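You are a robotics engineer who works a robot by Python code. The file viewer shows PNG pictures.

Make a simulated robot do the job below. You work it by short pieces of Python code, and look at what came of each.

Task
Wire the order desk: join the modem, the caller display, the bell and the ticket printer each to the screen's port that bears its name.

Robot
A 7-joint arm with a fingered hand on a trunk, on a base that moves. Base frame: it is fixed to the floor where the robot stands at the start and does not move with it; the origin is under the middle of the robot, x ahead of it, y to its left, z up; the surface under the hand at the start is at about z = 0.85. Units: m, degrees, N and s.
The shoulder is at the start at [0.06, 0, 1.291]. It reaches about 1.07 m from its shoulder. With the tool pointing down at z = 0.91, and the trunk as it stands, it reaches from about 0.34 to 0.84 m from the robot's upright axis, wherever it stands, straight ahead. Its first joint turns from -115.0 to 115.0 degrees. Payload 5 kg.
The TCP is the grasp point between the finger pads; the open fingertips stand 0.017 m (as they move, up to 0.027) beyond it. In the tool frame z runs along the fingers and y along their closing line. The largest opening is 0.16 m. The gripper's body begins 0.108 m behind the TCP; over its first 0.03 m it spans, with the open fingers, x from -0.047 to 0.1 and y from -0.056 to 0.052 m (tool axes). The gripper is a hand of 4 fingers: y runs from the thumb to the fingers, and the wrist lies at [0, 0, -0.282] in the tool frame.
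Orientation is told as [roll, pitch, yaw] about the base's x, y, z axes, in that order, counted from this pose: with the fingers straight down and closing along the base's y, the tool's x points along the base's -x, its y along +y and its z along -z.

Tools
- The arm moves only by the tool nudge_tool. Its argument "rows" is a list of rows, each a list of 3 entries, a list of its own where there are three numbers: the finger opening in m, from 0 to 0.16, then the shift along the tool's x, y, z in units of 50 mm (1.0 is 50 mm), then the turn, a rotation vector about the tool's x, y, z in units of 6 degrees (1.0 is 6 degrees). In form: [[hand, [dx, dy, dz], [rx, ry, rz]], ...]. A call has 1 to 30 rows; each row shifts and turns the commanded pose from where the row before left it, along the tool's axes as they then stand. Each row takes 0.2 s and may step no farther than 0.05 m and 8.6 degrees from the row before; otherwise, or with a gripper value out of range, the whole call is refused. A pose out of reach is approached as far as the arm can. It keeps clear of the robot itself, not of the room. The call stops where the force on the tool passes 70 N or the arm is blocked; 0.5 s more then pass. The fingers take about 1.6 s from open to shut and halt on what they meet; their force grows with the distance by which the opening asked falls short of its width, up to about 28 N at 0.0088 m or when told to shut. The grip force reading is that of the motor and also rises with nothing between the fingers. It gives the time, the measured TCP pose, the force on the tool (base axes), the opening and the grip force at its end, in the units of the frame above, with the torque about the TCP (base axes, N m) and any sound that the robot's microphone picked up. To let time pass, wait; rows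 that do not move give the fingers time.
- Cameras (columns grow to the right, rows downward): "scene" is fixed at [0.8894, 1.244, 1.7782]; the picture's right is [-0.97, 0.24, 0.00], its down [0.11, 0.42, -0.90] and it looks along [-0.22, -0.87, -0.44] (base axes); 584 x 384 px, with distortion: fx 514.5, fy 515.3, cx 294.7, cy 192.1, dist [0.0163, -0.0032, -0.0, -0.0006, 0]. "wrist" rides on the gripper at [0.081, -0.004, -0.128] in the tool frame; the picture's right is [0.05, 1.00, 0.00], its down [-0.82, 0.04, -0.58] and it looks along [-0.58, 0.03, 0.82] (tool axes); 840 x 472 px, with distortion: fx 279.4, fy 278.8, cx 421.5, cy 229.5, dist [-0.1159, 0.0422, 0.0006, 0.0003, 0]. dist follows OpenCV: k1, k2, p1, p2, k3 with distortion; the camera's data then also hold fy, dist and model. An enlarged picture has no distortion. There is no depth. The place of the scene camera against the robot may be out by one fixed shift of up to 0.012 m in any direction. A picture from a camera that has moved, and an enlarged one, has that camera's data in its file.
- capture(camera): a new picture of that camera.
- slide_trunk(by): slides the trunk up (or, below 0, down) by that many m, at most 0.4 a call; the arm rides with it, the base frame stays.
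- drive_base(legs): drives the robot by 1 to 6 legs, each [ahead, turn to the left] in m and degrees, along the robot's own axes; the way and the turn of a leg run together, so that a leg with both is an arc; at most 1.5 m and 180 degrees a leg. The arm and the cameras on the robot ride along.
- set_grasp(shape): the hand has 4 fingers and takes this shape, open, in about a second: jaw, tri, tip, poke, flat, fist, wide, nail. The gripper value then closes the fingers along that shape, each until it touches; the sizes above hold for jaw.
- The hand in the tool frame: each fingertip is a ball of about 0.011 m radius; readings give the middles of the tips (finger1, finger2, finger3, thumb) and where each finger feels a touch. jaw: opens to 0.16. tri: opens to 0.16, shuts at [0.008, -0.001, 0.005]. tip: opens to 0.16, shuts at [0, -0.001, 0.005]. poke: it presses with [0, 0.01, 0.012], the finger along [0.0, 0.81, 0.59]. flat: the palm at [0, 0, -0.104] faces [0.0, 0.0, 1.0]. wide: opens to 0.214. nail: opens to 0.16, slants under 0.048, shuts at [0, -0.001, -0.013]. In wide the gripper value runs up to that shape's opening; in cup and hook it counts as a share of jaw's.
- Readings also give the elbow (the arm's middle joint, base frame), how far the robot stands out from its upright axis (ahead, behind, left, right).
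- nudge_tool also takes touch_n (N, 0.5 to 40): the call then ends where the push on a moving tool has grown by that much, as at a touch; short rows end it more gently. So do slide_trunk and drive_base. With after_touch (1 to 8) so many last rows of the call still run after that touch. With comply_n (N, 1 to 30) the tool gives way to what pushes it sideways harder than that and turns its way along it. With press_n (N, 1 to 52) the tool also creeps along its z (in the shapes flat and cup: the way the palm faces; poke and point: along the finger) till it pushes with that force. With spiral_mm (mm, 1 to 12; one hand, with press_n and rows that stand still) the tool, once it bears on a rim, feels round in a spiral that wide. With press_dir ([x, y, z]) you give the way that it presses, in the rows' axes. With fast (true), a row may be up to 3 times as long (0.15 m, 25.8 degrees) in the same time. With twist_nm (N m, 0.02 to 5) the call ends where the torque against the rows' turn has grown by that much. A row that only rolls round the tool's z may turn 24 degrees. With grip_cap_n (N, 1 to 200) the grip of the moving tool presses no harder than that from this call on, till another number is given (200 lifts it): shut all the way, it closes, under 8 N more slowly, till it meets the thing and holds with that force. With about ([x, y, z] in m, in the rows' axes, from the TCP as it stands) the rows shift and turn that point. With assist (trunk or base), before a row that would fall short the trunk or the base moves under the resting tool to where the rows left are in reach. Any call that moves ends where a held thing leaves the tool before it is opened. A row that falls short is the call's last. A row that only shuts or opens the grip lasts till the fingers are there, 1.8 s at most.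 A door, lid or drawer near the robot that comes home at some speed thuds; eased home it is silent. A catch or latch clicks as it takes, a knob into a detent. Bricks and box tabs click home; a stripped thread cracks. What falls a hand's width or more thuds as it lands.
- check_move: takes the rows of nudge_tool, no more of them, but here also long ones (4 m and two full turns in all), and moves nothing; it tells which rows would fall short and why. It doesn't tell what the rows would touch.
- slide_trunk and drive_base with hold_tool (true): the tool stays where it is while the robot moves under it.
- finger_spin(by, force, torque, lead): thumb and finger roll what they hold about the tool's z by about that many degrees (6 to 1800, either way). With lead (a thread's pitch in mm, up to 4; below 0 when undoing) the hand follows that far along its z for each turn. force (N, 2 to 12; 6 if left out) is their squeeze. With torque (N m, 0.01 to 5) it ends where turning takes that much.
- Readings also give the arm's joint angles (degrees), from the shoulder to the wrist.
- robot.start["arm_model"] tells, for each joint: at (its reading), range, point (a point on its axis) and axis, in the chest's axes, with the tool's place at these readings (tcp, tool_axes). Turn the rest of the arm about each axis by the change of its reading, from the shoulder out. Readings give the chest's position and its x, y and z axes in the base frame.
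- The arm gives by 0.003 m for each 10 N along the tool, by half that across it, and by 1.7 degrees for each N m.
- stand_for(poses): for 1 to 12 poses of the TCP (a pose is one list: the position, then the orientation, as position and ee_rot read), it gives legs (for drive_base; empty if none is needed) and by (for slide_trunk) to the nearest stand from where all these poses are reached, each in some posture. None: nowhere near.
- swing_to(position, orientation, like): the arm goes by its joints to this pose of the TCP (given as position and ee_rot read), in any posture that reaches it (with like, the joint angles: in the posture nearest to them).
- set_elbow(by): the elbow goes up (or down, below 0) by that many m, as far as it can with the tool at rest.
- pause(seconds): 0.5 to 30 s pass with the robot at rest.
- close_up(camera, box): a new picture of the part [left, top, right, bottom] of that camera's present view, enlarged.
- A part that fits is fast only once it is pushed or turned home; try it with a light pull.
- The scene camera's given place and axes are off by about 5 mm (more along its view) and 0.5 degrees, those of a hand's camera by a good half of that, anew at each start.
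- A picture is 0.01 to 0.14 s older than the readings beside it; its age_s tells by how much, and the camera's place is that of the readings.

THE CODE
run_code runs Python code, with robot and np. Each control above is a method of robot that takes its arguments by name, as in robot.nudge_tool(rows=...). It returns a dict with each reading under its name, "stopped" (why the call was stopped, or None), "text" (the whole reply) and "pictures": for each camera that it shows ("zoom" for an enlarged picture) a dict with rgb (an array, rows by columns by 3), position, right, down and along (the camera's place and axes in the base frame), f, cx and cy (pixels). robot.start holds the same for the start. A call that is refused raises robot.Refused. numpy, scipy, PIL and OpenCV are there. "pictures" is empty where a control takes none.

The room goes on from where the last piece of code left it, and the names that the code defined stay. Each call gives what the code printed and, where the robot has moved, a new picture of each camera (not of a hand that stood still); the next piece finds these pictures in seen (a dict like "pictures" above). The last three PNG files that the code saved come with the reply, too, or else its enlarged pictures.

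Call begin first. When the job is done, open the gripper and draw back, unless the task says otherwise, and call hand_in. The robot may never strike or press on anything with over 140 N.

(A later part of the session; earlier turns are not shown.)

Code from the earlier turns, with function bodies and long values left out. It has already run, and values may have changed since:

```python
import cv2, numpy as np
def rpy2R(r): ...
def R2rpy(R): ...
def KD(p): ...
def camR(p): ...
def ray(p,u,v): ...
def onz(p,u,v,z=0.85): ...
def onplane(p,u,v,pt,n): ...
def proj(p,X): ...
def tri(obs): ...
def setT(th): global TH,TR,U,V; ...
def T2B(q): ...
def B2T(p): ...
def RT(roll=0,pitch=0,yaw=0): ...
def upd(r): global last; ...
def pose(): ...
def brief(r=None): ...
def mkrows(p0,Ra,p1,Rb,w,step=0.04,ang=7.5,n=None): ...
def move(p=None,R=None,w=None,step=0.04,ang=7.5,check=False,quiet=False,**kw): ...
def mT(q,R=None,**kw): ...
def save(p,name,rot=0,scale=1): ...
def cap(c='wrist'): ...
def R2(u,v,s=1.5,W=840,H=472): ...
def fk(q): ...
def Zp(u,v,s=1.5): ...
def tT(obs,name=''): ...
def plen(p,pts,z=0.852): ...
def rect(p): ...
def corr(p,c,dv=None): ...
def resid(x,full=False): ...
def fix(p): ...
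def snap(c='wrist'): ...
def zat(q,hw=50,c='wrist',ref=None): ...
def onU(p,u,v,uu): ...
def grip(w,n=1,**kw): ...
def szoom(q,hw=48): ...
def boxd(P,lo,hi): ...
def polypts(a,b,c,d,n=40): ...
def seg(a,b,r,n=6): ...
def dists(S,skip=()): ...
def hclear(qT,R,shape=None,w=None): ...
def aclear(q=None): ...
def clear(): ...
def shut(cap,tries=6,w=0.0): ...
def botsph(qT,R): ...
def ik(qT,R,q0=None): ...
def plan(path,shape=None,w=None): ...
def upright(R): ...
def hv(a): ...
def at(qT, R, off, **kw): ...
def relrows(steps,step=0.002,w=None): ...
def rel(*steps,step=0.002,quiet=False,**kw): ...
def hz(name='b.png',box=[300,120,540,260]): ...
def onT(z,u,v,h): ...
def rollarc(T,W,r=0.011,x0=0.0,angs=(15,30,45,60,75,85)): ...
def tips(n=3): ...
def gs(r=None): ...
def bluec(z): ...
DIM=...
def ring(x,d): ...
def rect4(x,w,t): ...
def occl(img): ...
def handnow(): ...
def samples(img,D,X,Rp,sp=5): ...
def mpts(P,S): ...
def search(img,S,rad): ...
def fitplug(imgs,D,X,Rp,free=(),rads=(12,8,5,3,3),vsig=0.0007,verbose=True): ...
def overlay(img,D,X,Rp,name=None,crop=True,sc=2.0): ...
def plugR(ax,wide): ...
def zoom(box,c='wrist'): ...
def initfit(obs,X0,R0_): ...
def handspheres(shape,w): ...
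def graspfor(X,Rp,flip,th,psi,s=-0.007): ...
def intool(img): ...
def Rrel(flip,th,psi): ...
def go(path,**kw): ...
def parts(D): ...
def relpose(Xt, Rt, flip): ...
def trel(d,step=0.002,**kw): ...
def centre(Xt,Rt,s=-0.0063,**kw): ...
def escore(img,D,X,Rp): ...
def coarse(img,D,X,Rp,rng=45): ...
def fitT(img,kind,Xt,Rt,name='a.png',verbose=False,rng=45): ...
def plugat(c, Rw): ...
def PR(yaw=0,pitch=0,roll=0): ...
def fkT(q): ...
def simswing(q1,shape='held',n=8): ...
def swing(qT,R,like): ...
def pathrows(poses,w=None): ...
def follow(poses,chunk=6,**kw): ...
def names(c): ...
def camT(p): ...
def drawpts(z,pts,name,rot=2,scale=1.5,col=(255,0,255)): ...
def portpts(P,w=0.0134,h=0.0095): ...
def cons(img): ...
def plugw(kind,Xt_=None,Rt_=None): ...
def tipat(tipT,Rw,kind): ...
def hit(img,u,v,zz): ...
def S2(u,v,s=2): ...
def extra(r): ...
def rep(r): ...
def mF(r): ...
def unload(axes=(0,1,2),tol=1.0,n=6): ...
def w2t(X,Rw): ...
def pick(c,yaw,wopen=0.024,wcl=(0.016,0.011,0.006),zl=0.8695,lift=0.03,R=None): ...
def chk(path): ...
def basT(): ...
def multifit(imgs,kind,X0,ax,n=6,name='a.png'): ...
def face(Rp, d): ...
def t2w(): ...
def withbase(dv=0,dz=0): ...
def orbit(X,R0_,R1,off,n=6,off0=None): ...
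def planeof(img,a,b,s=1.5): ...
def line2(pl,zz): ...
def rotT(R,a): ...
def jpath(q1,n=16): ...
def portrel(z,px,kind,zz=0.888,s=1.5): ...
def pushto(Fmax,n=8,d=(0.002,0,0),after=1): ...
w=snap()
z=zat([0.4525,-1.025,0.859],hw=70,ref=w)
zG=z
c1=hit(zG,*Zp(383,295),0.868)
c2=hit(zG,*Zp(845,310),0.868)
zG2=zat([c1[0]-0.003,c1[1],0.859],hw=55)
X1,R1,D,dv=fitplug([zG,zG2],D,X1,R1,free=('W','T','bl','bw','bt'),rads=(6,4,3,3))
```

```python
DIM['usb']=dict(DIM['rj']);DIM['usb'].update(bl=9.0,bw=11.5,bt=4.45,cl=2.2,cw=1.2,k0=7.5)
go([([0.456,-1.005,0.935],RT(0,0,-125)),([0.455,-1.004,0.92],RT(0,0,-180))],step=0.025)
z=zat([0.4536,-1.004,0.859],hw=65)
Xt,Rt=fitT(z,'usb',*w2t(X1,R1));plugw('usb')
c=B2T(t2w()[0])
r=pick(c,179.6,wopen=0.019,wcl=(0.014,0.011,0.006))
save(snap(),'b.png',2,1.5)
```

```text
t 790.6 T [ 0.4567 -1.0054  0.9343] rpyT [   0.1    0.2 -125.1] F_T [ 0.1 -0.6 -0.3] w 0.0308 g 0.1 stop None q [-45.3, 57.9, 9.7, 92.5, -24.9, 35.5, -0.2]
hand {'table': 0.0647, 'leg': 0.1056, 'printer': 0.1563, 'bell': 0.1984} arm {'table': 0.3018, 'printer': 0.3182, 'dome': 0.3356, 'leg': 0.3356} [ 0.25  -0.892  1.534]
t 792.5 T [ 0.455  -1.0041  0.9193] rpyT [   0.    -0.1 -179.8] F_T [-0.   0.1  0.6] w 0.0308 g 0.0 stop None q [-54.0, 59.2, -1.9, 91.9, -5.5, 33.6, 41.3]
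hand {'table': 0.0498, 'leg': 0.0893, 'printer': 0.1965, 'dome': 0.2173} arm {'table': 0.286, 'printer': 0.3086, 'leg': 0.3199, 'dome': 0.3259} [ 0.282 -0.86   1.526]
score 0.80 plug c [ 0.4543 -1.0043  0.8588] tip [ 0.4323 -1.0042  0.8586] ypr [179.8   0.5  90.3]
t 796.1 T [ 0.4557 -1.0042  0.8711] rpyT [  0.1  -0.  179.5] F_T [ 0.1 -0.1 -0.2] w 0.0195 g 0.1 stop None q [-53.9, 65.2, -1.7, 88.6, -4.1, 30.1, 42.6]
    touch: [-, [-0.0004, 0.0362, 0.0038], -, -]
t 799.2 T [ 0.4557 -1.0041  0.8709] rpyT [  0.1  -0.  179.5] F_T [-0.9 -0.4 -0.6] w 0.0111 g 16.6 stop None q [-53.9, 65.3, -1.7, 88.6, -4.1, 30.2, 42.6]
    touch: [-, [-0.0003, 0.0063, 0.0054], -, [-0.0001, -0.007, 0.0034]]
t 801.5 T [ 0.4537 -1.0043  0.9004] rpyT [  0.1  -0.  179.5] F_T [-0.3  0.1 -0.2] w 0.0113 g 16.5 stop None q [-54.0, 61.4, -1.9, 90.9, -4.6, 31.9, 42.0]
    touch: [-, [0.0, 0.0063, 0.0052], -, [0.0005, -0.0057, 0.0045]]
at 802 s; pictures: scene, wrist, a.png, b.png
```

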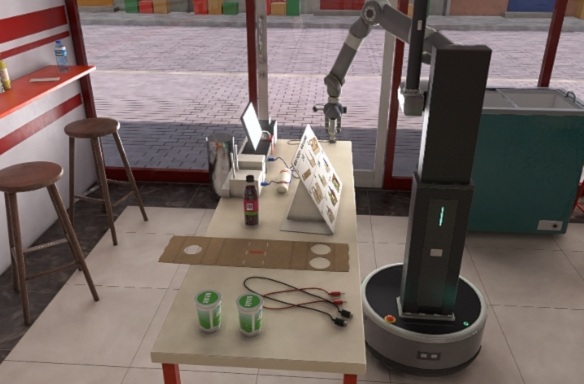

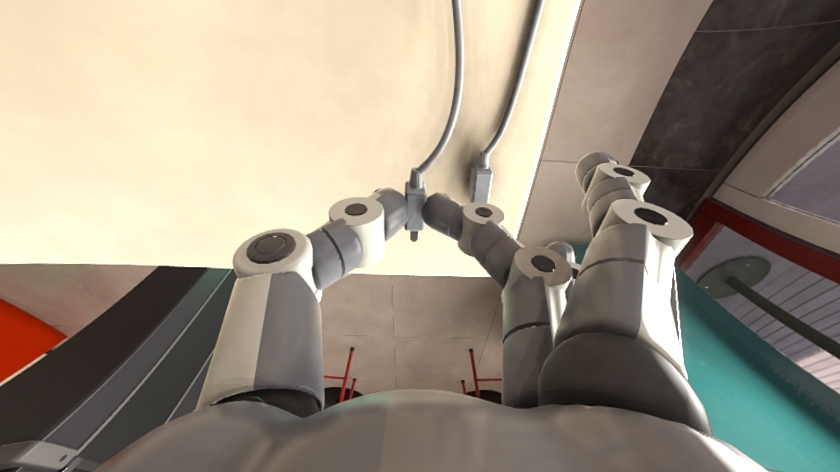

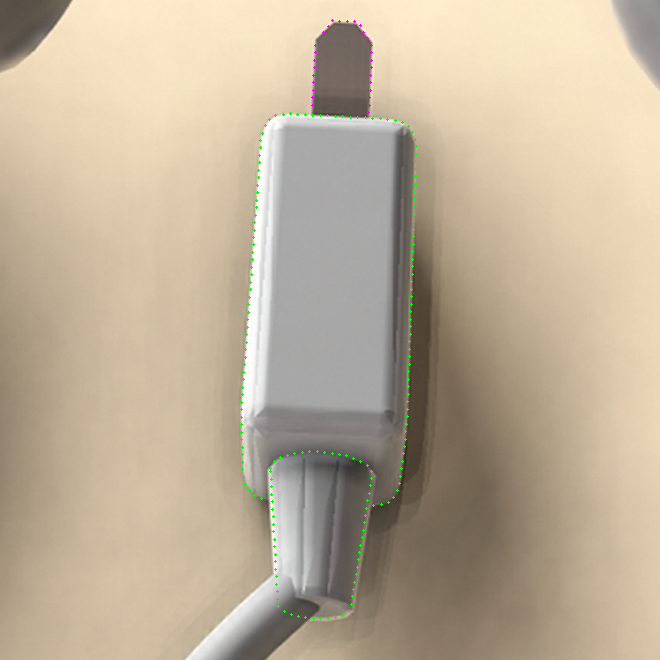

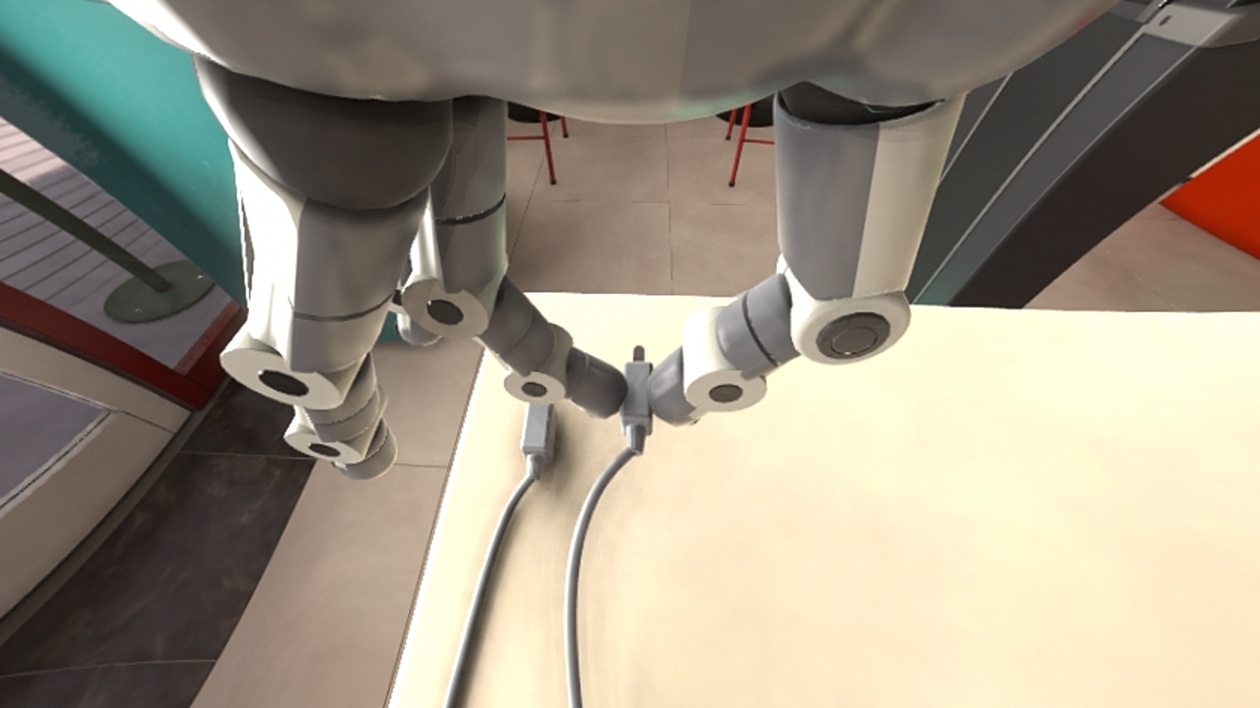

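```python
path=[([0.48,-0.93,0.89],RT(0,0,158)),([0.55,-0.86,0.89],RT(0,0,130)),([0.64,-0.82,0.885],RT(0,0,100))]
plan(path,'held',0.012)
ok=go(path,step=0.012,ang=4)
def put(z=0.871,up=0.06):
    p=B2T(pose()[0]);r=rel([0,0,z-p[2]],step=0.002,touch_n=1.5)
    for w_ in(0.010,0.014,0.02,0.026): r=grip(w_,2)
    rel([0,0,up],step=0.008)
put(up=0.1)
save(snap(),'a.png',0,1.5)
```

```text
[ 0.48 -0.93  0.89] err 0.0 [-65.  61.  -7.  94.   7.  29.  64.] H {'table': 0.0205, 'leg': 0.0613, 'printer': 0.167, 'dome': 0.178} A {'table': 0.2567, 'printer': 0.2719, 'dome': 0.2798, 'bell': 0.2926}
[ 0.55 -0.86  0.89] err 0.0 [-80.  65. -14.  87.  16.  36.  92.] H {'table': 0.0205, 'printer': 0.1266, 'screen': 0.131, 'leg': 0.131} A {'dome': 0.2286, 'panel': 0.2312, 'printer': 0.2349, 'sign': 0.2447}
[ 0.64  -0.82   0.885] err 0.0 [-88.  75. -23.  68.  19.  51. 124.] H {'table': 0.0155, 'screen': 0.0287, 'bell': 0.0495, 'dome': 0.0559} A {'panel': 0.1444, 'dome': 0.1766, 'screen': 0.1939, 'bell': 0.1966}
t 803.5 T [ 0.4803 -0.9287  0.889 ] rpyT [  0.    0.  158.2] F_T [-0.4 -1.1 -0.5] w 0.0113 g 16.5 stop None q [-65.5, 61.5, -6.5, 94.4, 6.3, 28.8, 64.1]
    touch: [-, [0.0002, 0.0055, 0.0052], -, [0.0002, -0.0058, 0.004]]
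hand {'table': 0.0195, 'leg': 0.0608, 'printer': 0.1663, 'dome': 0.177} arm {'table': 0.2563, 'printer': 0.2707, 'dome': 0.2783, 'bell': 0.2912} [ 0.323 -0.805  1.512]
t 806.2 T [ 0.5514 -0.8604  0.89  ] rpyT [ -0.3   0.3 129.9] F_T [-0.4 -0.1 -0.2] w 0.0113 g 16.9 stop None q [-79.9, 65.0, -14.3, 87.2, 17.0, 35.7, 91.6]
    touch: [-, [0.0, 0.0063, 0.005], -, [0.0, -0.0057, 0.0046]]
hand {'table': 0.0204, 'leg': 0.1174, 'printer': 0.1265, 'screen': 0.1301} arm {'dome': 0.2288, 'panel': 0.2312, 'printer': 0.235, 'sign': 0.2446} [ 0.358 -0.726  1.49 ]
t 808.8 T [ 0.6402 -0.8201  0.8834] rpyT [  0.2   0.1 100. ] F_T [ 0.1  0.3 -0.3] w 0.0113 g 17.2 stop None q [-89.8, 75.4, -24.8, 67.5, 21.3, 51.9, 122.5]
    touch: [-, [-0.0004, 0.0065, 0.0046], -, [0.0007, -0.0061, 0.0034]]
hand {'table': 0.0138, 'screen': 0.0279, 'bell': 0.0491, 'dome': 0.0559} arm {'panel': 0.1426, 'dome': 0.1753, 'screen': 0.1924, 'bell': 0.1953} [ 0.382 -0.67   1.424]
t 810.7 T [ 0.6386 -0.8215  0.8718] rpyT [  0.2   0.1 100. ] F_T [ 0.3 -0.4 -0.8] w 0.0113 g 16.9 stop None q [-89.5, 76.6, -24.4, 66.8, 21.8, 51.1, 122.6]
    touch: [-, [0.0003, 0.0057, 0.0052], -, [-0.0002, -0.0057, 0.0039]]
t 817.2 T [ 0.6405 -0.82    0.9722] rpyT [  0.1   0.1 100. ] F_T [-0.7 -0.8  0.4] w 0.026 g 0.1 stop None q [-91.6, 65.5, -26.9, 73.4, 17.8, 57.0, 121.0]
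at 817 s; pictures: scene, wrist, a.png
```

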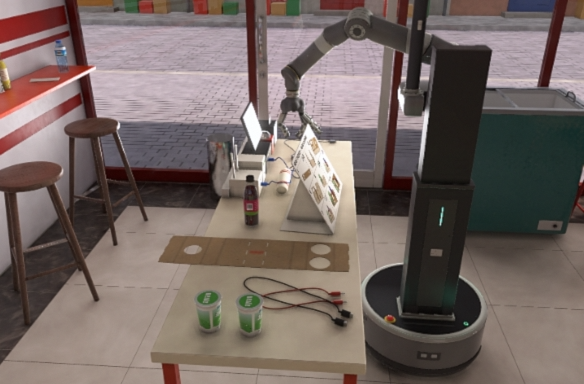

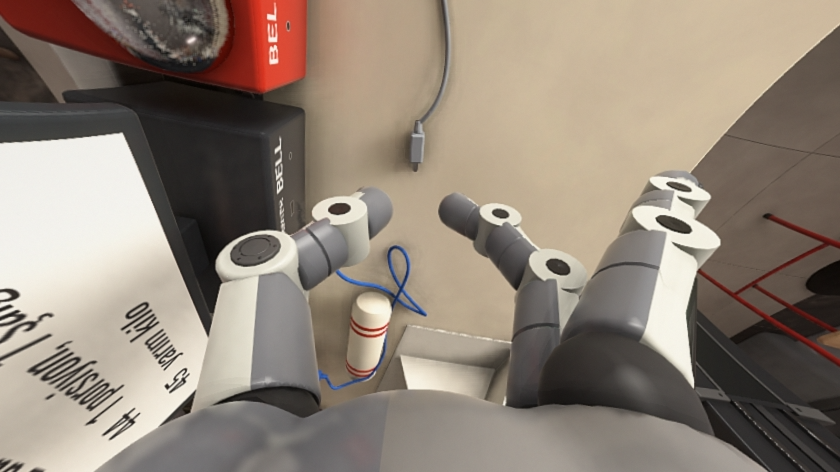

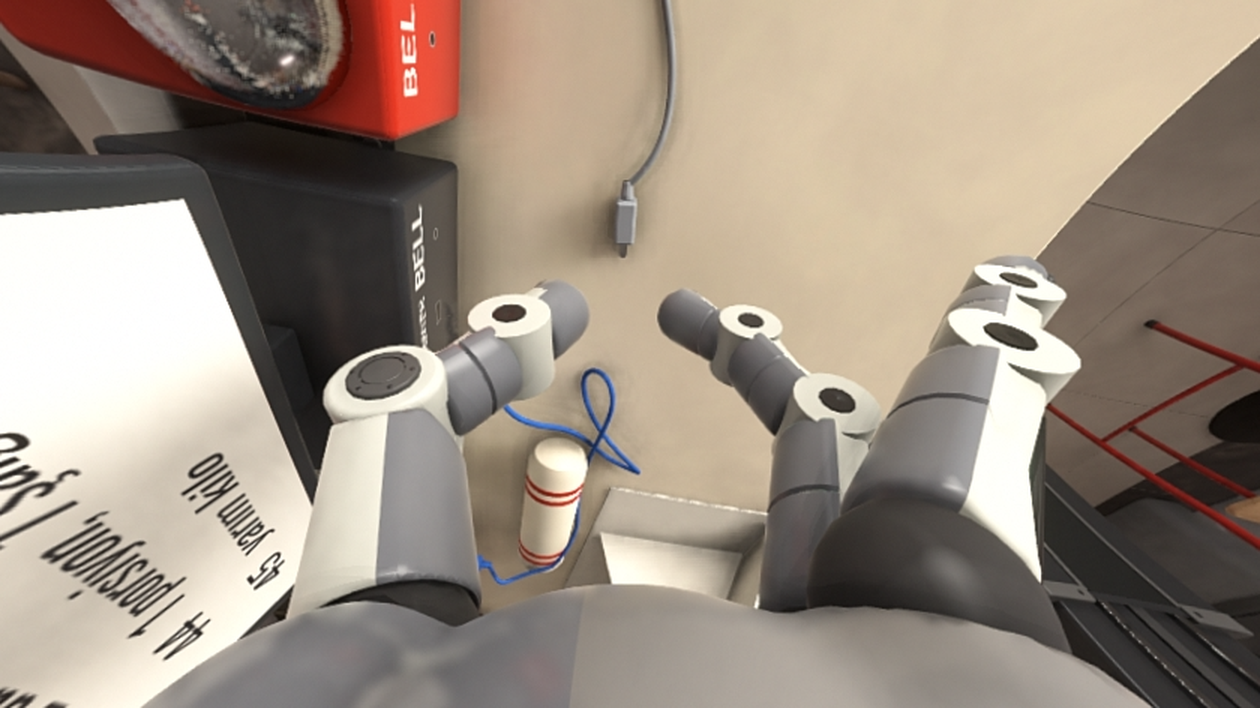

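```python
go([([0.55,-0.92,1.0],RT(0,0,140)),([0.47,-1.02,0.96],RT(0,0,180))],step=0.025)
w=snap();save(w,'b.png',0,1.5)
```

```text
t 818.8 T [ 0.5507 -0.92    1.0013] rpyT [  0.    0.2 140.3] F_T [-0.9  0.   0.8] w 0.0261 g 0.1 stop None q [-75.9, 54.5, -16.6, 87.5, 8.2, 47.6, 77.1]
hand {'table': 0.1318, 'dome': 0.1702, 'printer': 0.1747, 'bell': 0.1763} arm {'panel': 0.2823, 'printer': 0.3111, 'dome': 0.3183, 'sign': 0.3359} [ 0.323 -0.745  1.556]
t 820.4 T [ 0.4691 -1.0201  0.9594] rpyT [ -0.2  -0.3 179.9] F_T [ 0.2 -0.7  0.5] w 0.0261 g 0.1 stop None q [-56.3, 56.4, -5.5, 89.3, -2.5, 40.6, 35.9]
hand {'table': 0.0898, 'leg': 0.1313, 'printer': 0.2038, 'dome': 0.2306} arm {'printer': 0.3251, 'table': 0.3269, 'dome': 0.3455, 'bell': 0.3593} [ 0.282 -0.846  1.543]
at 820 s; pictures: scene, wrist, b.png
```

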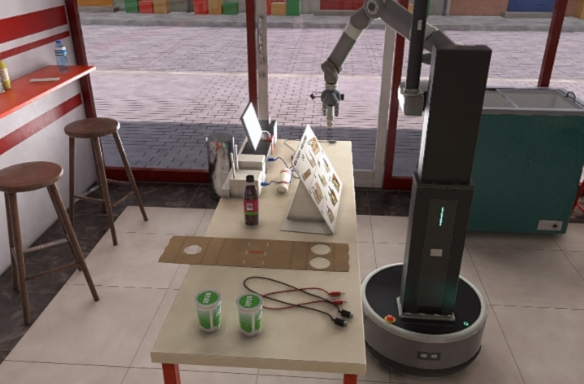

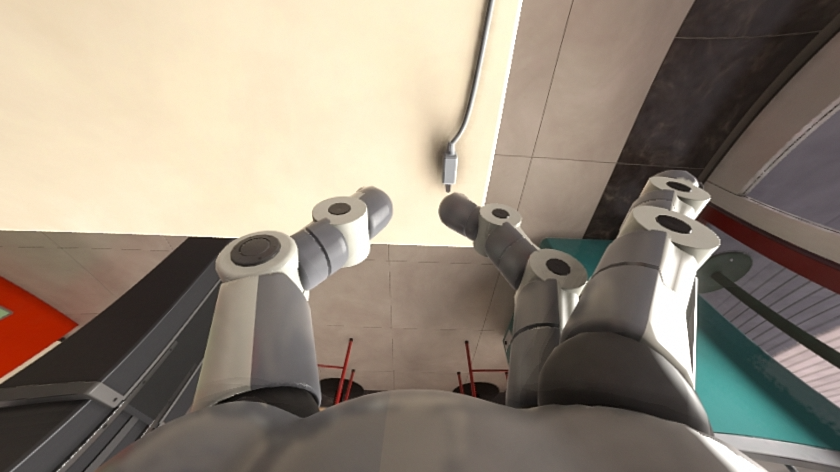

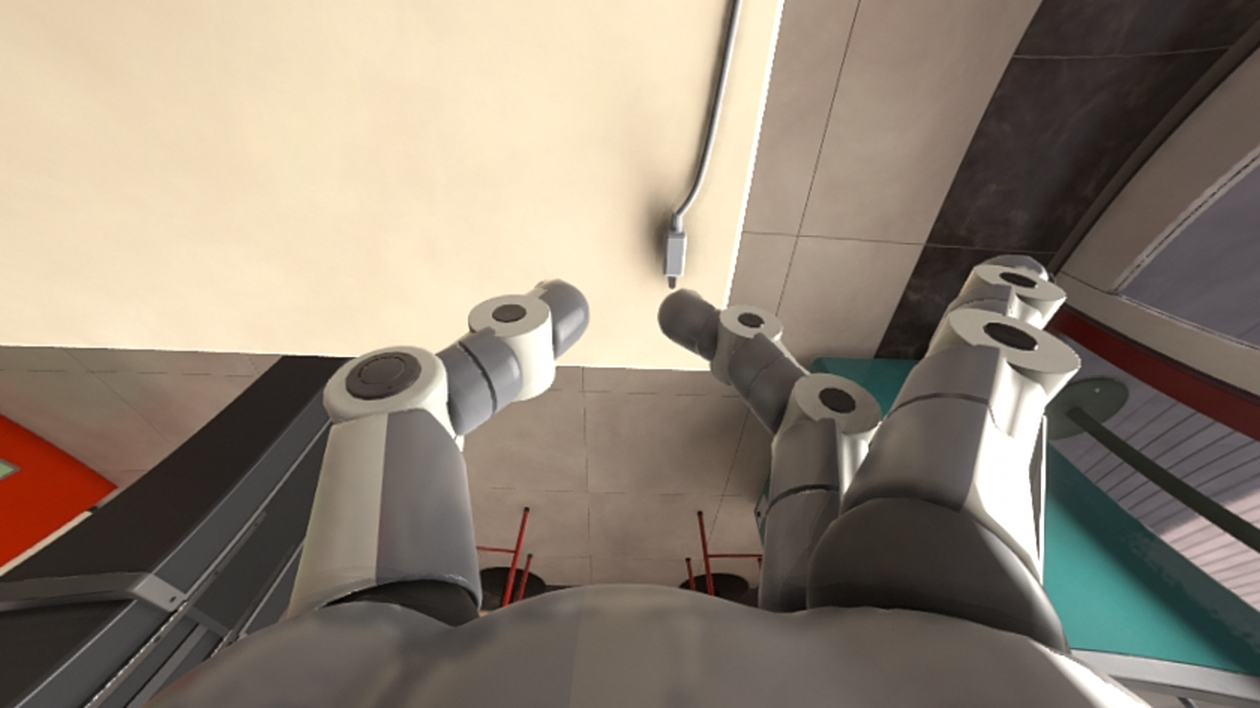

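```python
def lookpick(c,heading,kind,flip=False,roll=90,**kw):
    yaw=heading+(180 if flip else 0)
    global Xt,Rt
    mT([c[0],c[1],0.92],RT(0,0,yaw),step=0.02,quiet=True)
    zc=0.8588 if kind!='jack' else 0.857
    z=zat([c[0],c[1],zc],hw=65)
    Xt,Rt=fitT(z,kind,*w2t(T2B([c[0],c[1],zc]),PR(heading,0,roll)));plugw(kind)
    X,Rp=t2w();h=np.degrees(np.arctan2(*B2T(Rp[:,0])[1::-1]))
    return B2T(X),h
c=hit(w,450,168,0.866);print(c)
c,h=lookpick(c,180,'usb')
if abs(c[2]-0.8588)<0.003:
    r=pick(c,h,wopen=0.024)
path=[([0.42,-0.95,0.90],RT(0,0,170)),([0.35,-0.88,0.89],RT(0,8,165)),([0.305,-0.86,0.86],RT(0,20,165)),([0.30,-0.86,0.80],RT(0,40,165)),([0.315,-0.86,0.755],RT(0,50,170))]
plan(path,'held',0.012);chk(path)
```

```text
[ 0.4575 -1.0485  0.866 ]
score 0.81 plug c [ 0.454  -1.0485  0.8597] tip [ 0.432  -1.0491  0.8596] ypr [-178.3    0.    90.3]
t 824.9 T [ 0.4568 -1.048   0.8699] rpyT [   0.     0.1 -178.1] F_T [ 0.  -0.4  0.9] w 0.0253 g 0.1 stop None q [-52.1, 67.8, -4.0, 81.9, -1.7, 35.3, 33.1]
t 828.3 T [ 0.4574 -1.048   0.8705] rpyT [   0.     0.1 -178.1] F_T [-0.2 -0.4  0.5] w 0.0133 g 22.7 stop None q [-52.1, 67.8, -3.9, 81.9, -1.7, 35.3, 33.1]
    touch: [-, [0.0001, 0.0039, 0.005], -, [0.0, -0.0075, 0.0049]]
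t 830.6 T [ 0.4545 -1.0486  0.9016] rpyT [   0.1    0.2 -178.1] F_T [-0.1  0.2 -0.4] w 0.0133 g 21.7 stop None q [-52.2, 63.9, -4.2, 84.5, -2.2, 36.8, 32.6]
    touch: [-, [0.0004, 0.0039, 0.0053], -, [0.0003, -0.0086, 0.0047]]
[ 0.42 -0.95  0.9 ] err 0.0 [-60.  57.  -6. 103.   8.  23.  47.] H {'table': 0.0305, 'leg': 0.0652, 'printer': 0.2232, 'dome': 0.2335} A {'table': 0.2667, 'leg': 0.3066, 'printer': 0.3253, 'dome': 0.3347}
[ 0.35 -0.88  0.89] err 0.0 [-50.  54.   6. 125.  14.  -7.  57.] H {'table': 0.0203, 'leg': 0.0809, 'sign': 0.2682, 'printer': 0.316} A {'table': 0.2571, 'leg': 0.3261, 'sign': 0.3304, 'printer': 0.4199}
[ 0.305 -0.86   0.86 ] err 0.0 [-35.  63.  12. 136.   8. -40.  66.] H {'table': 0.0341, 'leg': 0.0998, 'sign': 0.2607, 'wrap': 0.363} A {'table': 0.2457, 'leg': 0.3342, 'sign': 0.35, 'wrap': 0.4698}
[ 0.3  -0.86  0.8 ] err 0.0 [-19.  85.  11. 130.  -6. -71.  70.] H {'table': 0.0432, 'leg': 0.0964, 'sign': 0.2584, 'wrap': 0.3787} A {'table': 0.2201, 'leg': 0.3223, 'sign': 0.3541, 'wrap': 0.4966}
[ 0.315 -0.86   0.755] err 0.0 [-17.  96.   7. 118. -20. -77.  75.] H {'table': 0.0453, 'leg': 0.084, 'sign': 0.2644, 'wrap': 0.3839} A {'table': 0.2037, 'leg': 0.2995, 'sign': 0.3522, 'wrap': 0.5065}
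every row is in reach
fingertips at the last pose, as now bent (base frame): [[0.002, -1.009, 0.774], [0.025, -0.926, 0.751], [-0.031, -0.991, 0.727], [0.038, -0.901, 0.751]]
at 831 s; pictures: scene, wrist, a.png
```

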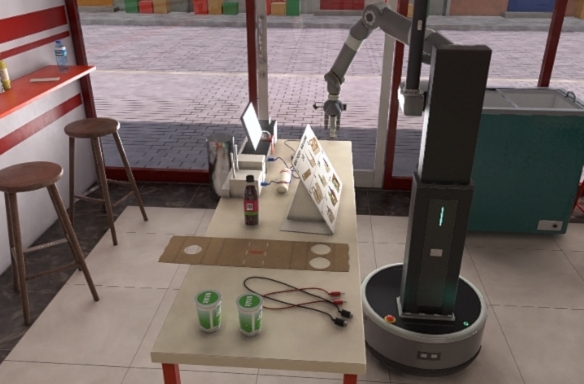

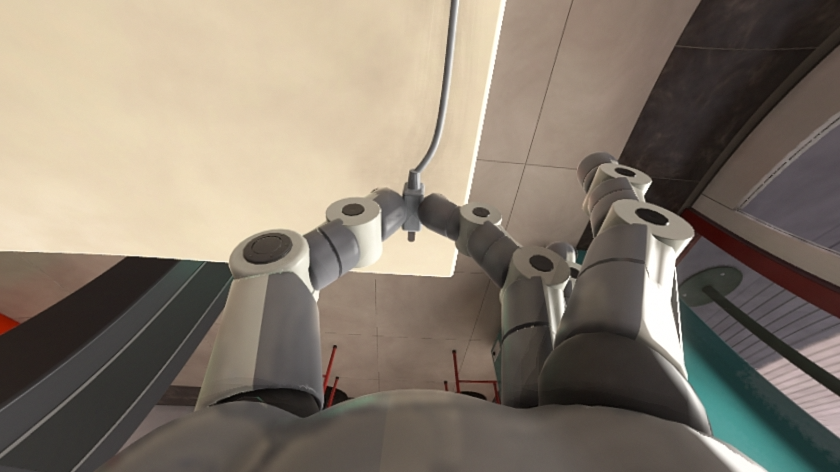

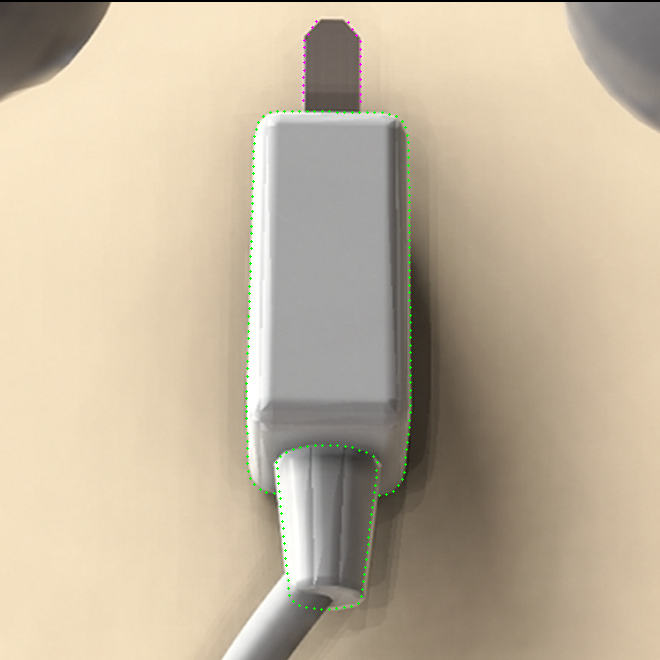

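```python
go([([0.42,-0.93,0.90],RT(0,0,165))],step=0.012,ang=4)
r=upd(robot.drive_base(legs=[[-0.13,0]],hold_tool=True));brief(r);print(basT())
path=[([0.36,-0.86,0.89],RT(0,8,160)),([0.31,-0.825,0.86],RT(0,20,160)),([0.305,-0.82,0.80],RT(0,40,165)),([0.32,-0.82,0.76],RT(0,48,170))]
chk(path)
ok=go(path,step=0.012,ang=4,touch_n=4)
save(snap(),'a.png',0,1.5)
save(szoom([0.48,-0.88,0.85],70),'b.png',scale=2)
```

```text
t 833.2 T [ 0.4205 -0.93    0.8984] rpyT [  0.   -0.2 164.8] F_T [ 0.3  0.5 -0.7] w 0.0125 g 22.1 stop None q [-62.4, 57.0, -6.4, 104.8, 10.4, 22.2, 52.9]
    touch: [-, [-0.0009, 0.0042, 0.0048], -, [0.0001, -0.0083, 0.0052]]
hand {'table': 0.0289, 'leg': 0.0651, 'printer': 0.2231, 'dome': 0.2318} arm {'table': 0.2654, 'leg': 0.3108, 'printer': 0.3231, 'dome': 0.3309} [ 0.302 -0.816  1.539]
t 836.4 T [ 0.42   -0.9301  0.8981] rpyT [  0.   -0.3 164.8] F_T [-0.   0.4 -0.3] w 0.0125 g 21.9 stop None q [-51.8, 63.0, -7.6, 88.1, 4.4, 34.7, 42.7]
    touch: [-, [-0.001, 0.0043, 0.0047], -, [-0.0002, -0.0077, 0.0054]]
(array([-0.   , -0.461]), -108.7)
every row is in reach
fingertips at the last pose, as now bent (base frame): [[0.02, -0.974, 0.78], [0.042, -0.89, 0.757], [-0.015, -0.955, 0.734], [0.055, -0.865, 0.758]]
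t 840.6 T [ 0.3595 -0.8608  0.8897] rpyT [  0.3   7.9 160. ] F_T [-0.6  0.1 -0.4] w 0.0128 g 20.5 stop None q [-42.9, 55.8, 2.5, 112.8, 15.6, 4.9, 45.8]
    touch: [-, [0.0001, 0.0044, 0.0051], -, [-0.0001, -0.0082, 0.0049]]
hand {'table': 0.0196, 'leg': 0.0936, 'sign': 0.2462, 'dome': 0.3092} arm {'table': 0.2554, 'sign': 0.3059, 'leg': 0.3349, 'dome': 0.4115} [ 0.232 -0.772  1.546]
t 843.7 T [ 0.3113 -0.8244  0.8605] rpyT [ -0.4  20.3 160. ] F_T [-0.3 -0.1  0.1] w 0.0127 g 20.7 stop None q [-19.9, 62.8, 17.8, 126.3, 10.5, -26.2, 48.6]
    touch: [-, [0.0001, 0.0039, 0.0052], -, [0.0, -0.0081, 0.0052]]
hand {'table': 0.0261, 'leg': 0.125, 'sign': 0.2243, 'wrap': 0.3368} arm {'table': 0.2423, 'sign': 0.3178, 'leg': 0.3538, 'wrap': 0.4479} [ 0.131 -0.857  1.504]
t 846.6 T [ 0.3042 -0.8205  0.7986] rpyT [  0.3  39.6 165.1] F_T [0.  0.2 0.3] w 0.0123 g 20.1 stop None q [1.3, 84.3, 20.7, 122.0, -16.1, -46.5, 49.8]
    touch: [-, [-0.0001, 0.0042, 0.005], -, [-0.0001, -0.0084, 0.0048]]
hand {'table': 0.04, 'leg': 0.1172, 'sign': 0.2214, 'wrap': 0.3581} arm {'table': 0.215, 'sign': 0.3247, 'leg': 0.3435, 'wrap': 0.4773} [ 0.002 -0.909  1.363]
t 848.8 T [ 0.3192 -0.8204  0.7598] rpyT [ -0.   48.3 169.7] F_T [ 0.1 -0.2 -0.4] w 0.012 g 20.9 stop None q [7.2, 94.6, 20.7, 111.9, -36.9, -44.6, 54.1]
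    touch: [-, [0.0001, 0.0023, 0.0054], -, [-0.0001, -0.0083, 0.0065]]
hand {'table': 0.0392, 'leg': 0.1031, 'sign': 0.2263, 'wrap': 0.3613} arm {'table': 0.1974, 'leg': 0.3204, 'sign': 0.3211, 'wrap': 0.4836} [-0.037 -0.902  1.293]
at 849 s; pictures: scene, wrist, a.png, b.png
```

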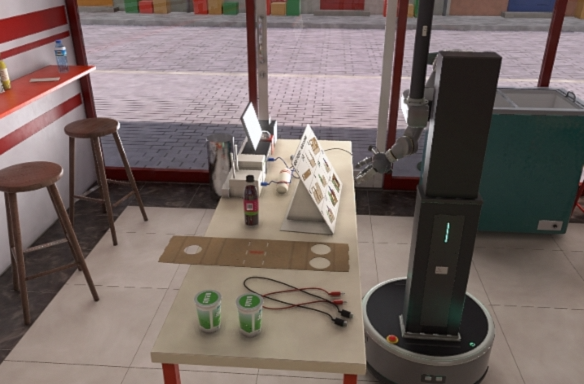

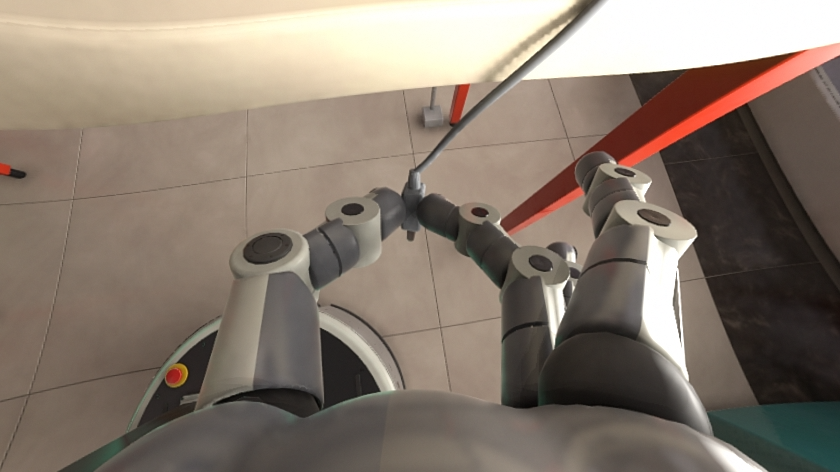

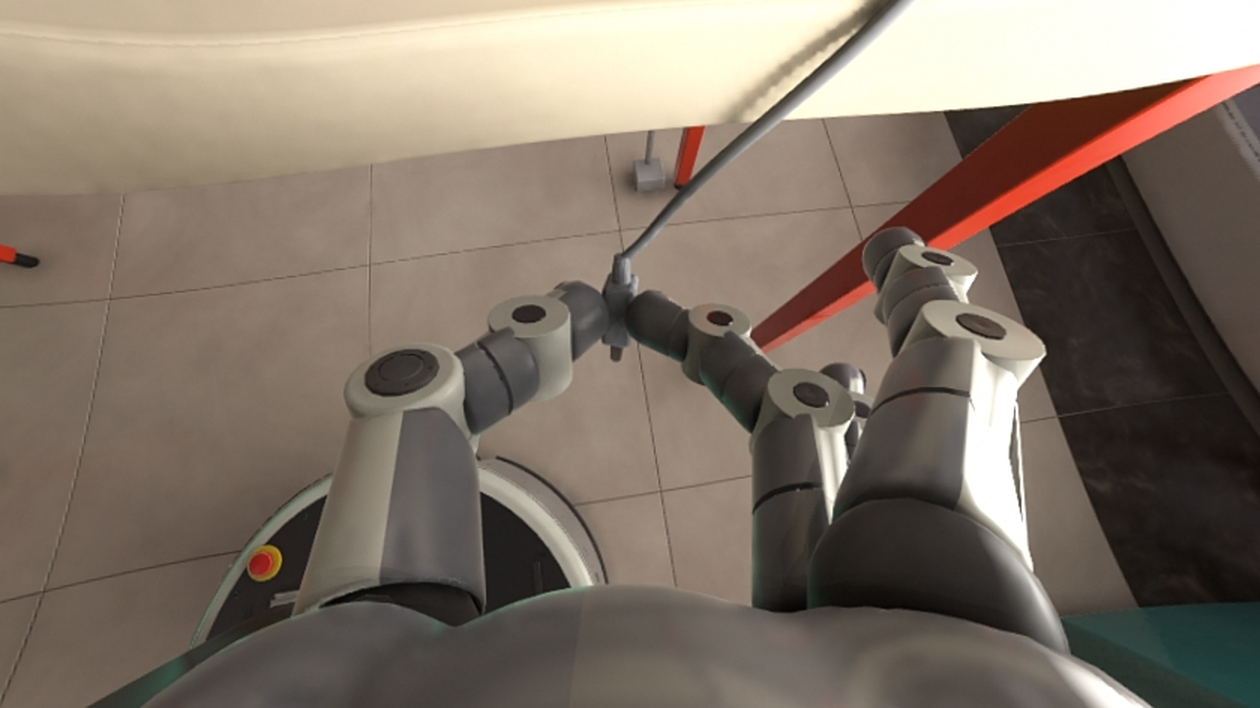

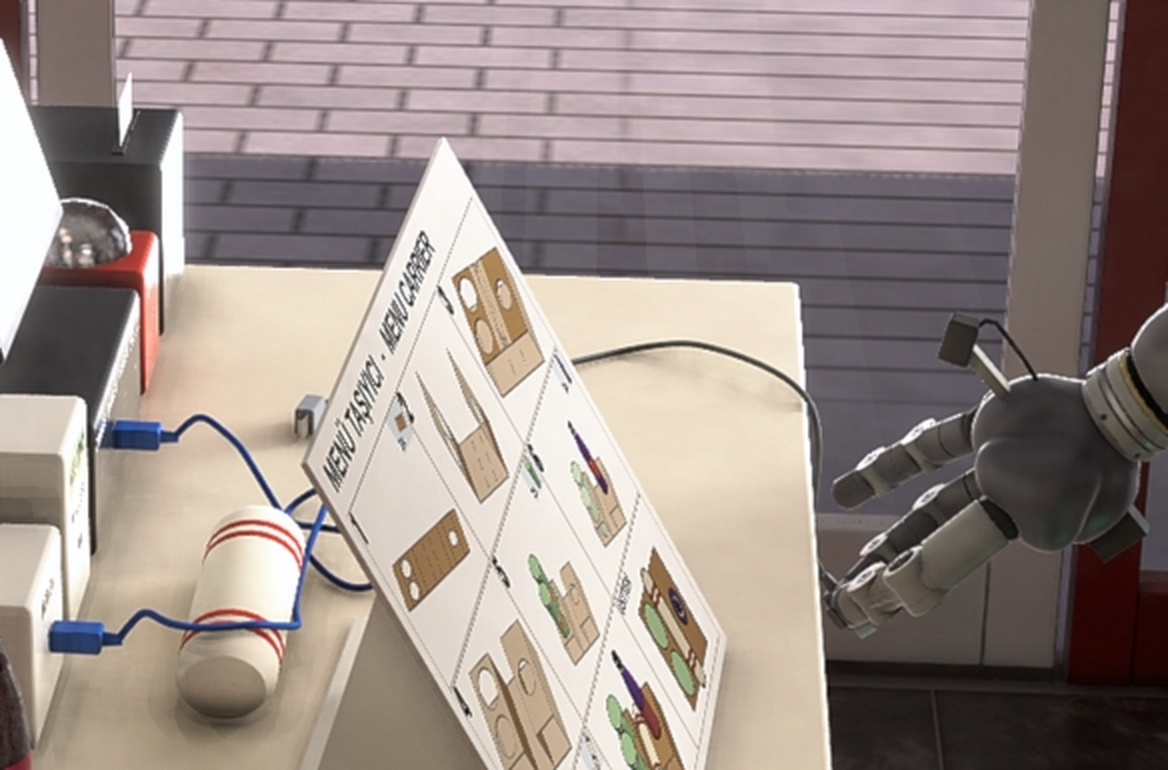

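```python
mT([0.328,-0.868,0.748],RT(0,50,170),step=0.008,ang=3);clear()
for w_ in(0.010,0.0135,0.018,0.03,0.05): r=grip(w_,2)
trel([0,0,-0.02],step=0.006)
r=upd(robot.pause(seconds=3));brief(r)
w=snap();save(w,'a.png',0,1.5)
zs=szoom([0.44,-0.88,0.80],60);save(zs,'b.png',scale=2)
```

```text
t 850.7 T [ 0.3307 -0.8662  0.7501] rpyT [  0.3  49.9 170.6] F_T [-0.3  0.7 -0.5] w 0.012 g 19.6 stop None q [8.6, 96.0, 22.6, 104.0, -48.1, -38.2, 61.0]
    touch: [-, [-0.0007, 0.0032, 0.005], -, [0.0, -0.0099, 0.0062]]
hand {'table': 0.0349, 'leg': 0.0616, 'sign': 0.2648, 'wrap': 0.3745} arm {'table': 0.1878, 'leg': 0.2827, 'sign': 0.3451, 'wrap': 0.4947} [-0.045 -0.899  1.284]
t 856.7 T [ 0.3142 -0.8655  0.7618] rpyT [  0.3  49.9 170.5] F_T [ 0.4 -0.2 -0.2] w 0.0499 g 0.1 stop None q [10.6, 94.0, 21.9, 106.9, -48.8, -38.6, 60.9]
t 859.7 T [ 0.3142 -0.8655  0.7618] rpyT [  0.3  49.9 170.6] F_T [ 0.4 -1.2 -0.7] w 0.0499 g 0.0 stop None q [10.6, 94.0, 21.9, 106.9, -48.9, -38.6, 60.9]
at 860 s; pictures: scene, wrist, a.png, b.png
```

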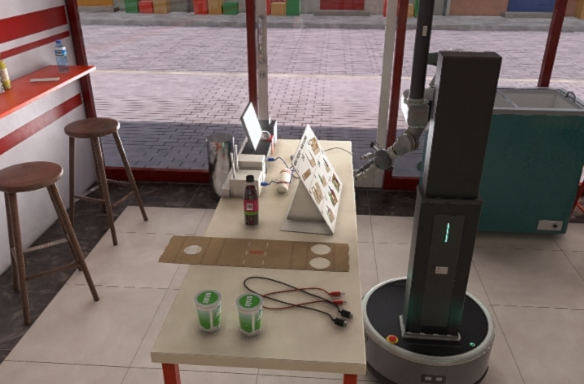

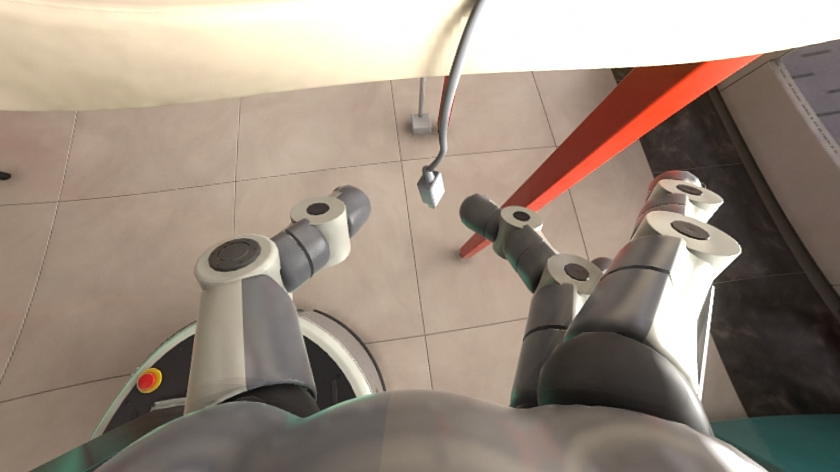

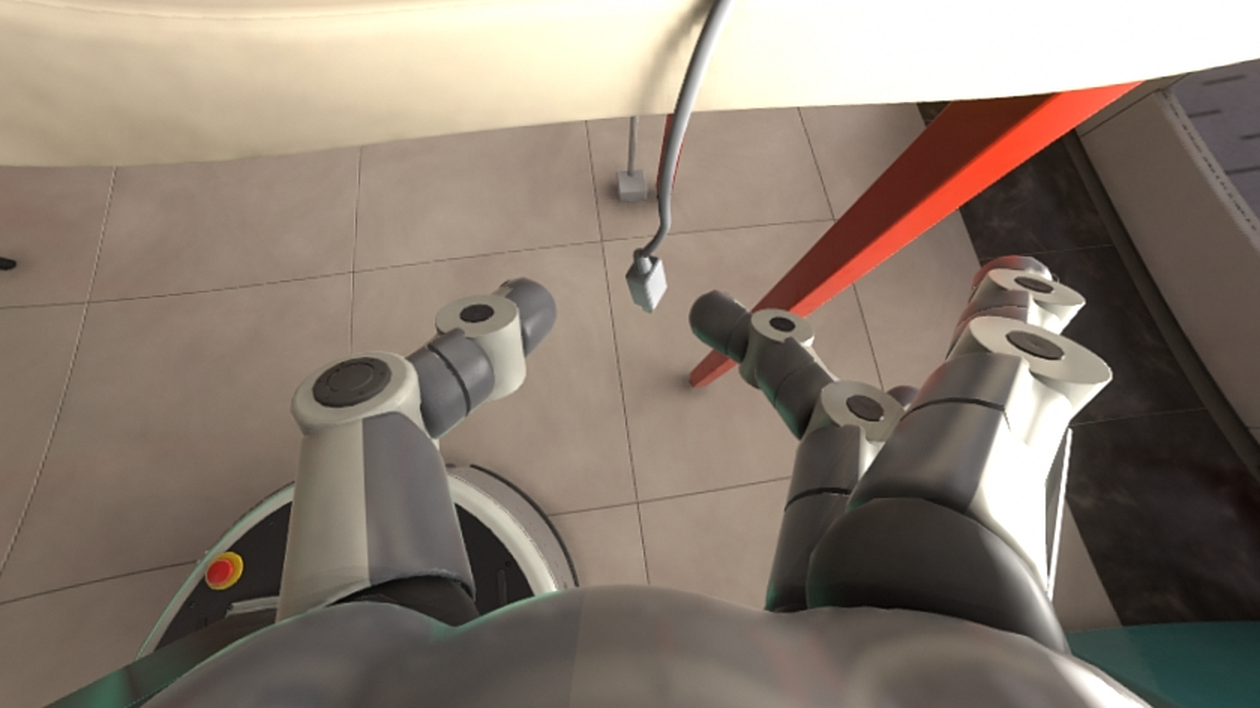

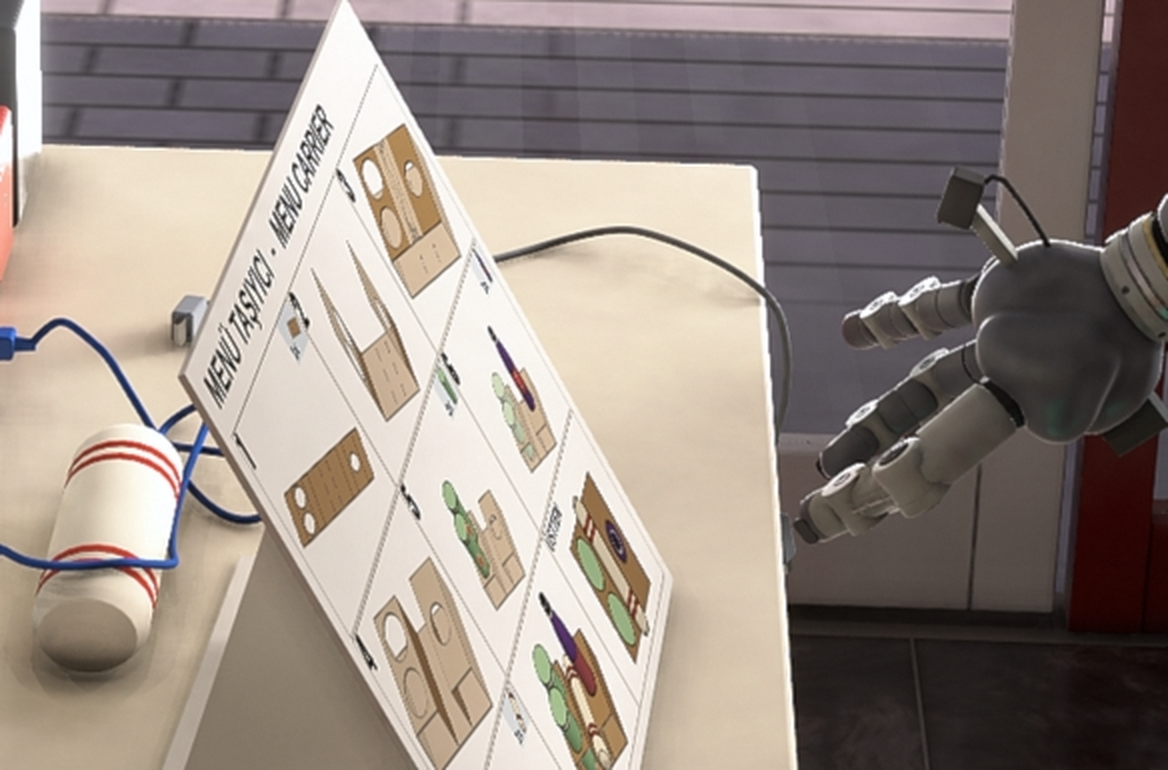

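```python
h1=zoom([431-55,187-31,431+55,187+31]);save(h1,'b.png',0,1.5)
o,d=ray(w,431,187);X0=o+d*((0.345-B2T(o)[0])/B2T(d)[0]);print(B2T(X0))
XA,RA=multifit([h1],'usb',X0,T2B([-0.15,-0.1,-1]),n=6)
```

```text
[ 0.345  -0.8806  0.7217]
0.75 [ 0.3439 -0.8806  0.7223] [-0.2  -0.19 -0.96] [ 0.81 -0.59 -0.05]
0.75 [ 0.3439 -0.8806  0.7223] [-0.2  -0.19 -0.96] [ 0.81 -0.59 -0.05]
0.48 [ 0.3415 -0.8798  0.7288] [-0.17 -0.19 -0.97] [-0.1  -0.97  0.21]
at 860 s; pictures: b.png, a.png
```

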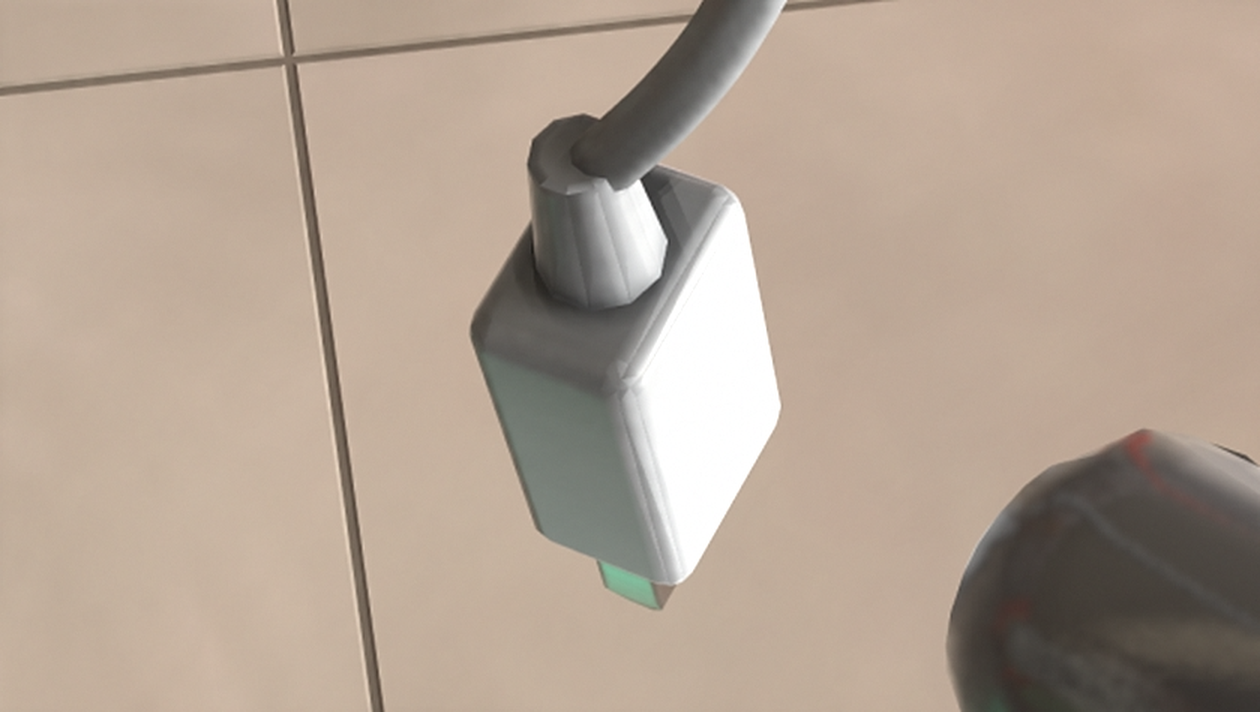

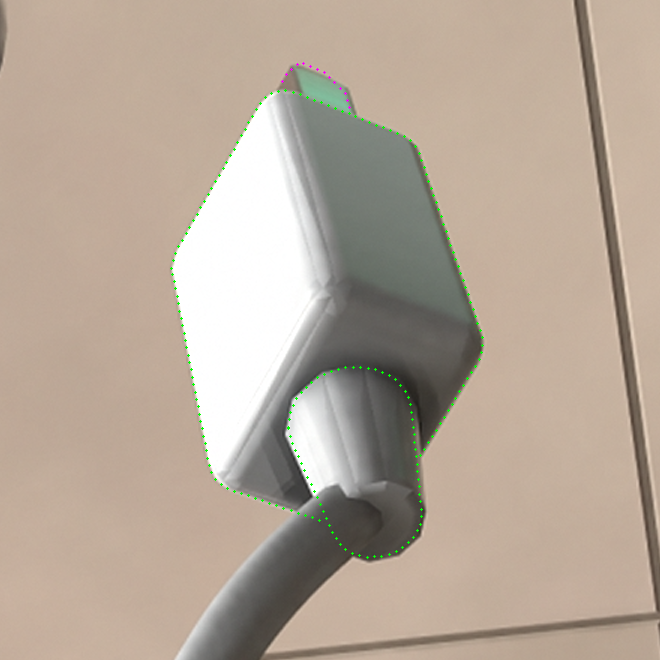

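```python
Pc=np.array([0.740,-0.5535,0.888])
with withbase(-0.13,0):
  for th in(6,10,14):
    g=graspfor(XA,RA,True,th,0,s=-0.0205)
    q,e=ik(*g,[-45,105,-25,70,-60,-110,-60])
    print(th,g[0].round(3),R2rpy(TR.T@g[1]).round(0),list(hclear(*g,'tip',0.03).items())[:2],q.round(0),round(e,1),list(aclear(q)[0].items())[:2])
    for gap in(0.017,0):
        g=graspfor(T2B(Pc+[-gap-0.013,0,0]),PR(0,0,0),True,th,3,s=-0.0205)
        q,e=ik(*g,[-90,70,20,70,-40,40,110]);print('   caller',gap,g[0].round(3),hclear(*g,'held',0.006),q.round(0),round(e,1),list(aclear(q)[0].items())[:2])
```

```text
6 [ 0.346 -0.881  0.744] [ 11. -68.  47.] [('table', 0.0217), ('leg', 0.0448)] [ -41.  109.  -23.   59.  -63. -111.  -43.] 0.0 [('table', 0.0835), ('leg', 0.1064)]
   caller 0.017 [ 0.689 -0.553  0.893] {'wrap': 0.0045, 'screen': 0.0173, 'caller': 0.0218, 'table': 0.0219} [-92.  74.  15.  66. -42.  46. 110.] 0.0 [('sign', 0.0554), ('panel', 0.1405)]
   caller 0 [ 0.706 -0.553  0.893] {'screen': 0.0003, 'caller': 0.0077, 'wrap': 0.0181, 'table': 0.0219} [-92.  76.  16.  60. -43.  49. 107.] 0.0 [('sign', 0.0704), ('panel', 0.1257)]
10 [ 0.346 -0.881  0.744] [ 10. -64.  48.] [('table', 0.0173), ('leg', 0.0454)] [ -45.  106.  -25.   65.  -62. -108.  -46.] 0.0 [('table', 0.0783), ('leg', 0.1039)]
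   caller 0.017 [ 0.689 -0.553  0.893] {'wrap': 0.0046, 'screen': 0.0188, 'table': 0.0217, 'caller': 0.0266} [-93.  71.  13.  71. -43.  38. 116.] 0.0 [('sign', 0.0372), ('panel', 0.1574)]
   caller 0 [ 0.706 -0.553  0.893] {'screen': 0.0018, 'caller': 0.0118, 'wrap': 0.0166, 'table': 0.0217} [-93.  73.  14.  66. -43.  41. 114.] 0.0 [('sign', 0.0516), ('panel', 0.1424)]
14 [ 0.346 -0.88   0.744] [  9. -60.  49.] [('table', 0.0136), ('leg', 0.0464)] [ -48.  104.  -27.   69.  -62. -105.  -49.] 0.0 [('table', 0.0749), ('leg', 0.1028)]
   caller 0.017 [ 0.688 -0.553  0.893] {'wrap': 0.0046, 'screen': 0.0197, 'table': 0.0216, 'caller': 0.0315} [-95.  69.   9.  76. -42.  30. 123.] 0.0 [('sign', 0.019), ('panel', 0.1738)]
   caller 0 [ 0.705 -0.553  0.893] {'screen': 0.0027, 'wrap': 0.0149, 'caller': 0.0162, 'table': 0.0216} [-94.  71.  10.  72. -43.  33. 121.] 0.0 [('sign', 0.0327), ('panel', 0.1587)]
at 860 s; pictures: none, as the robot has not moved
```

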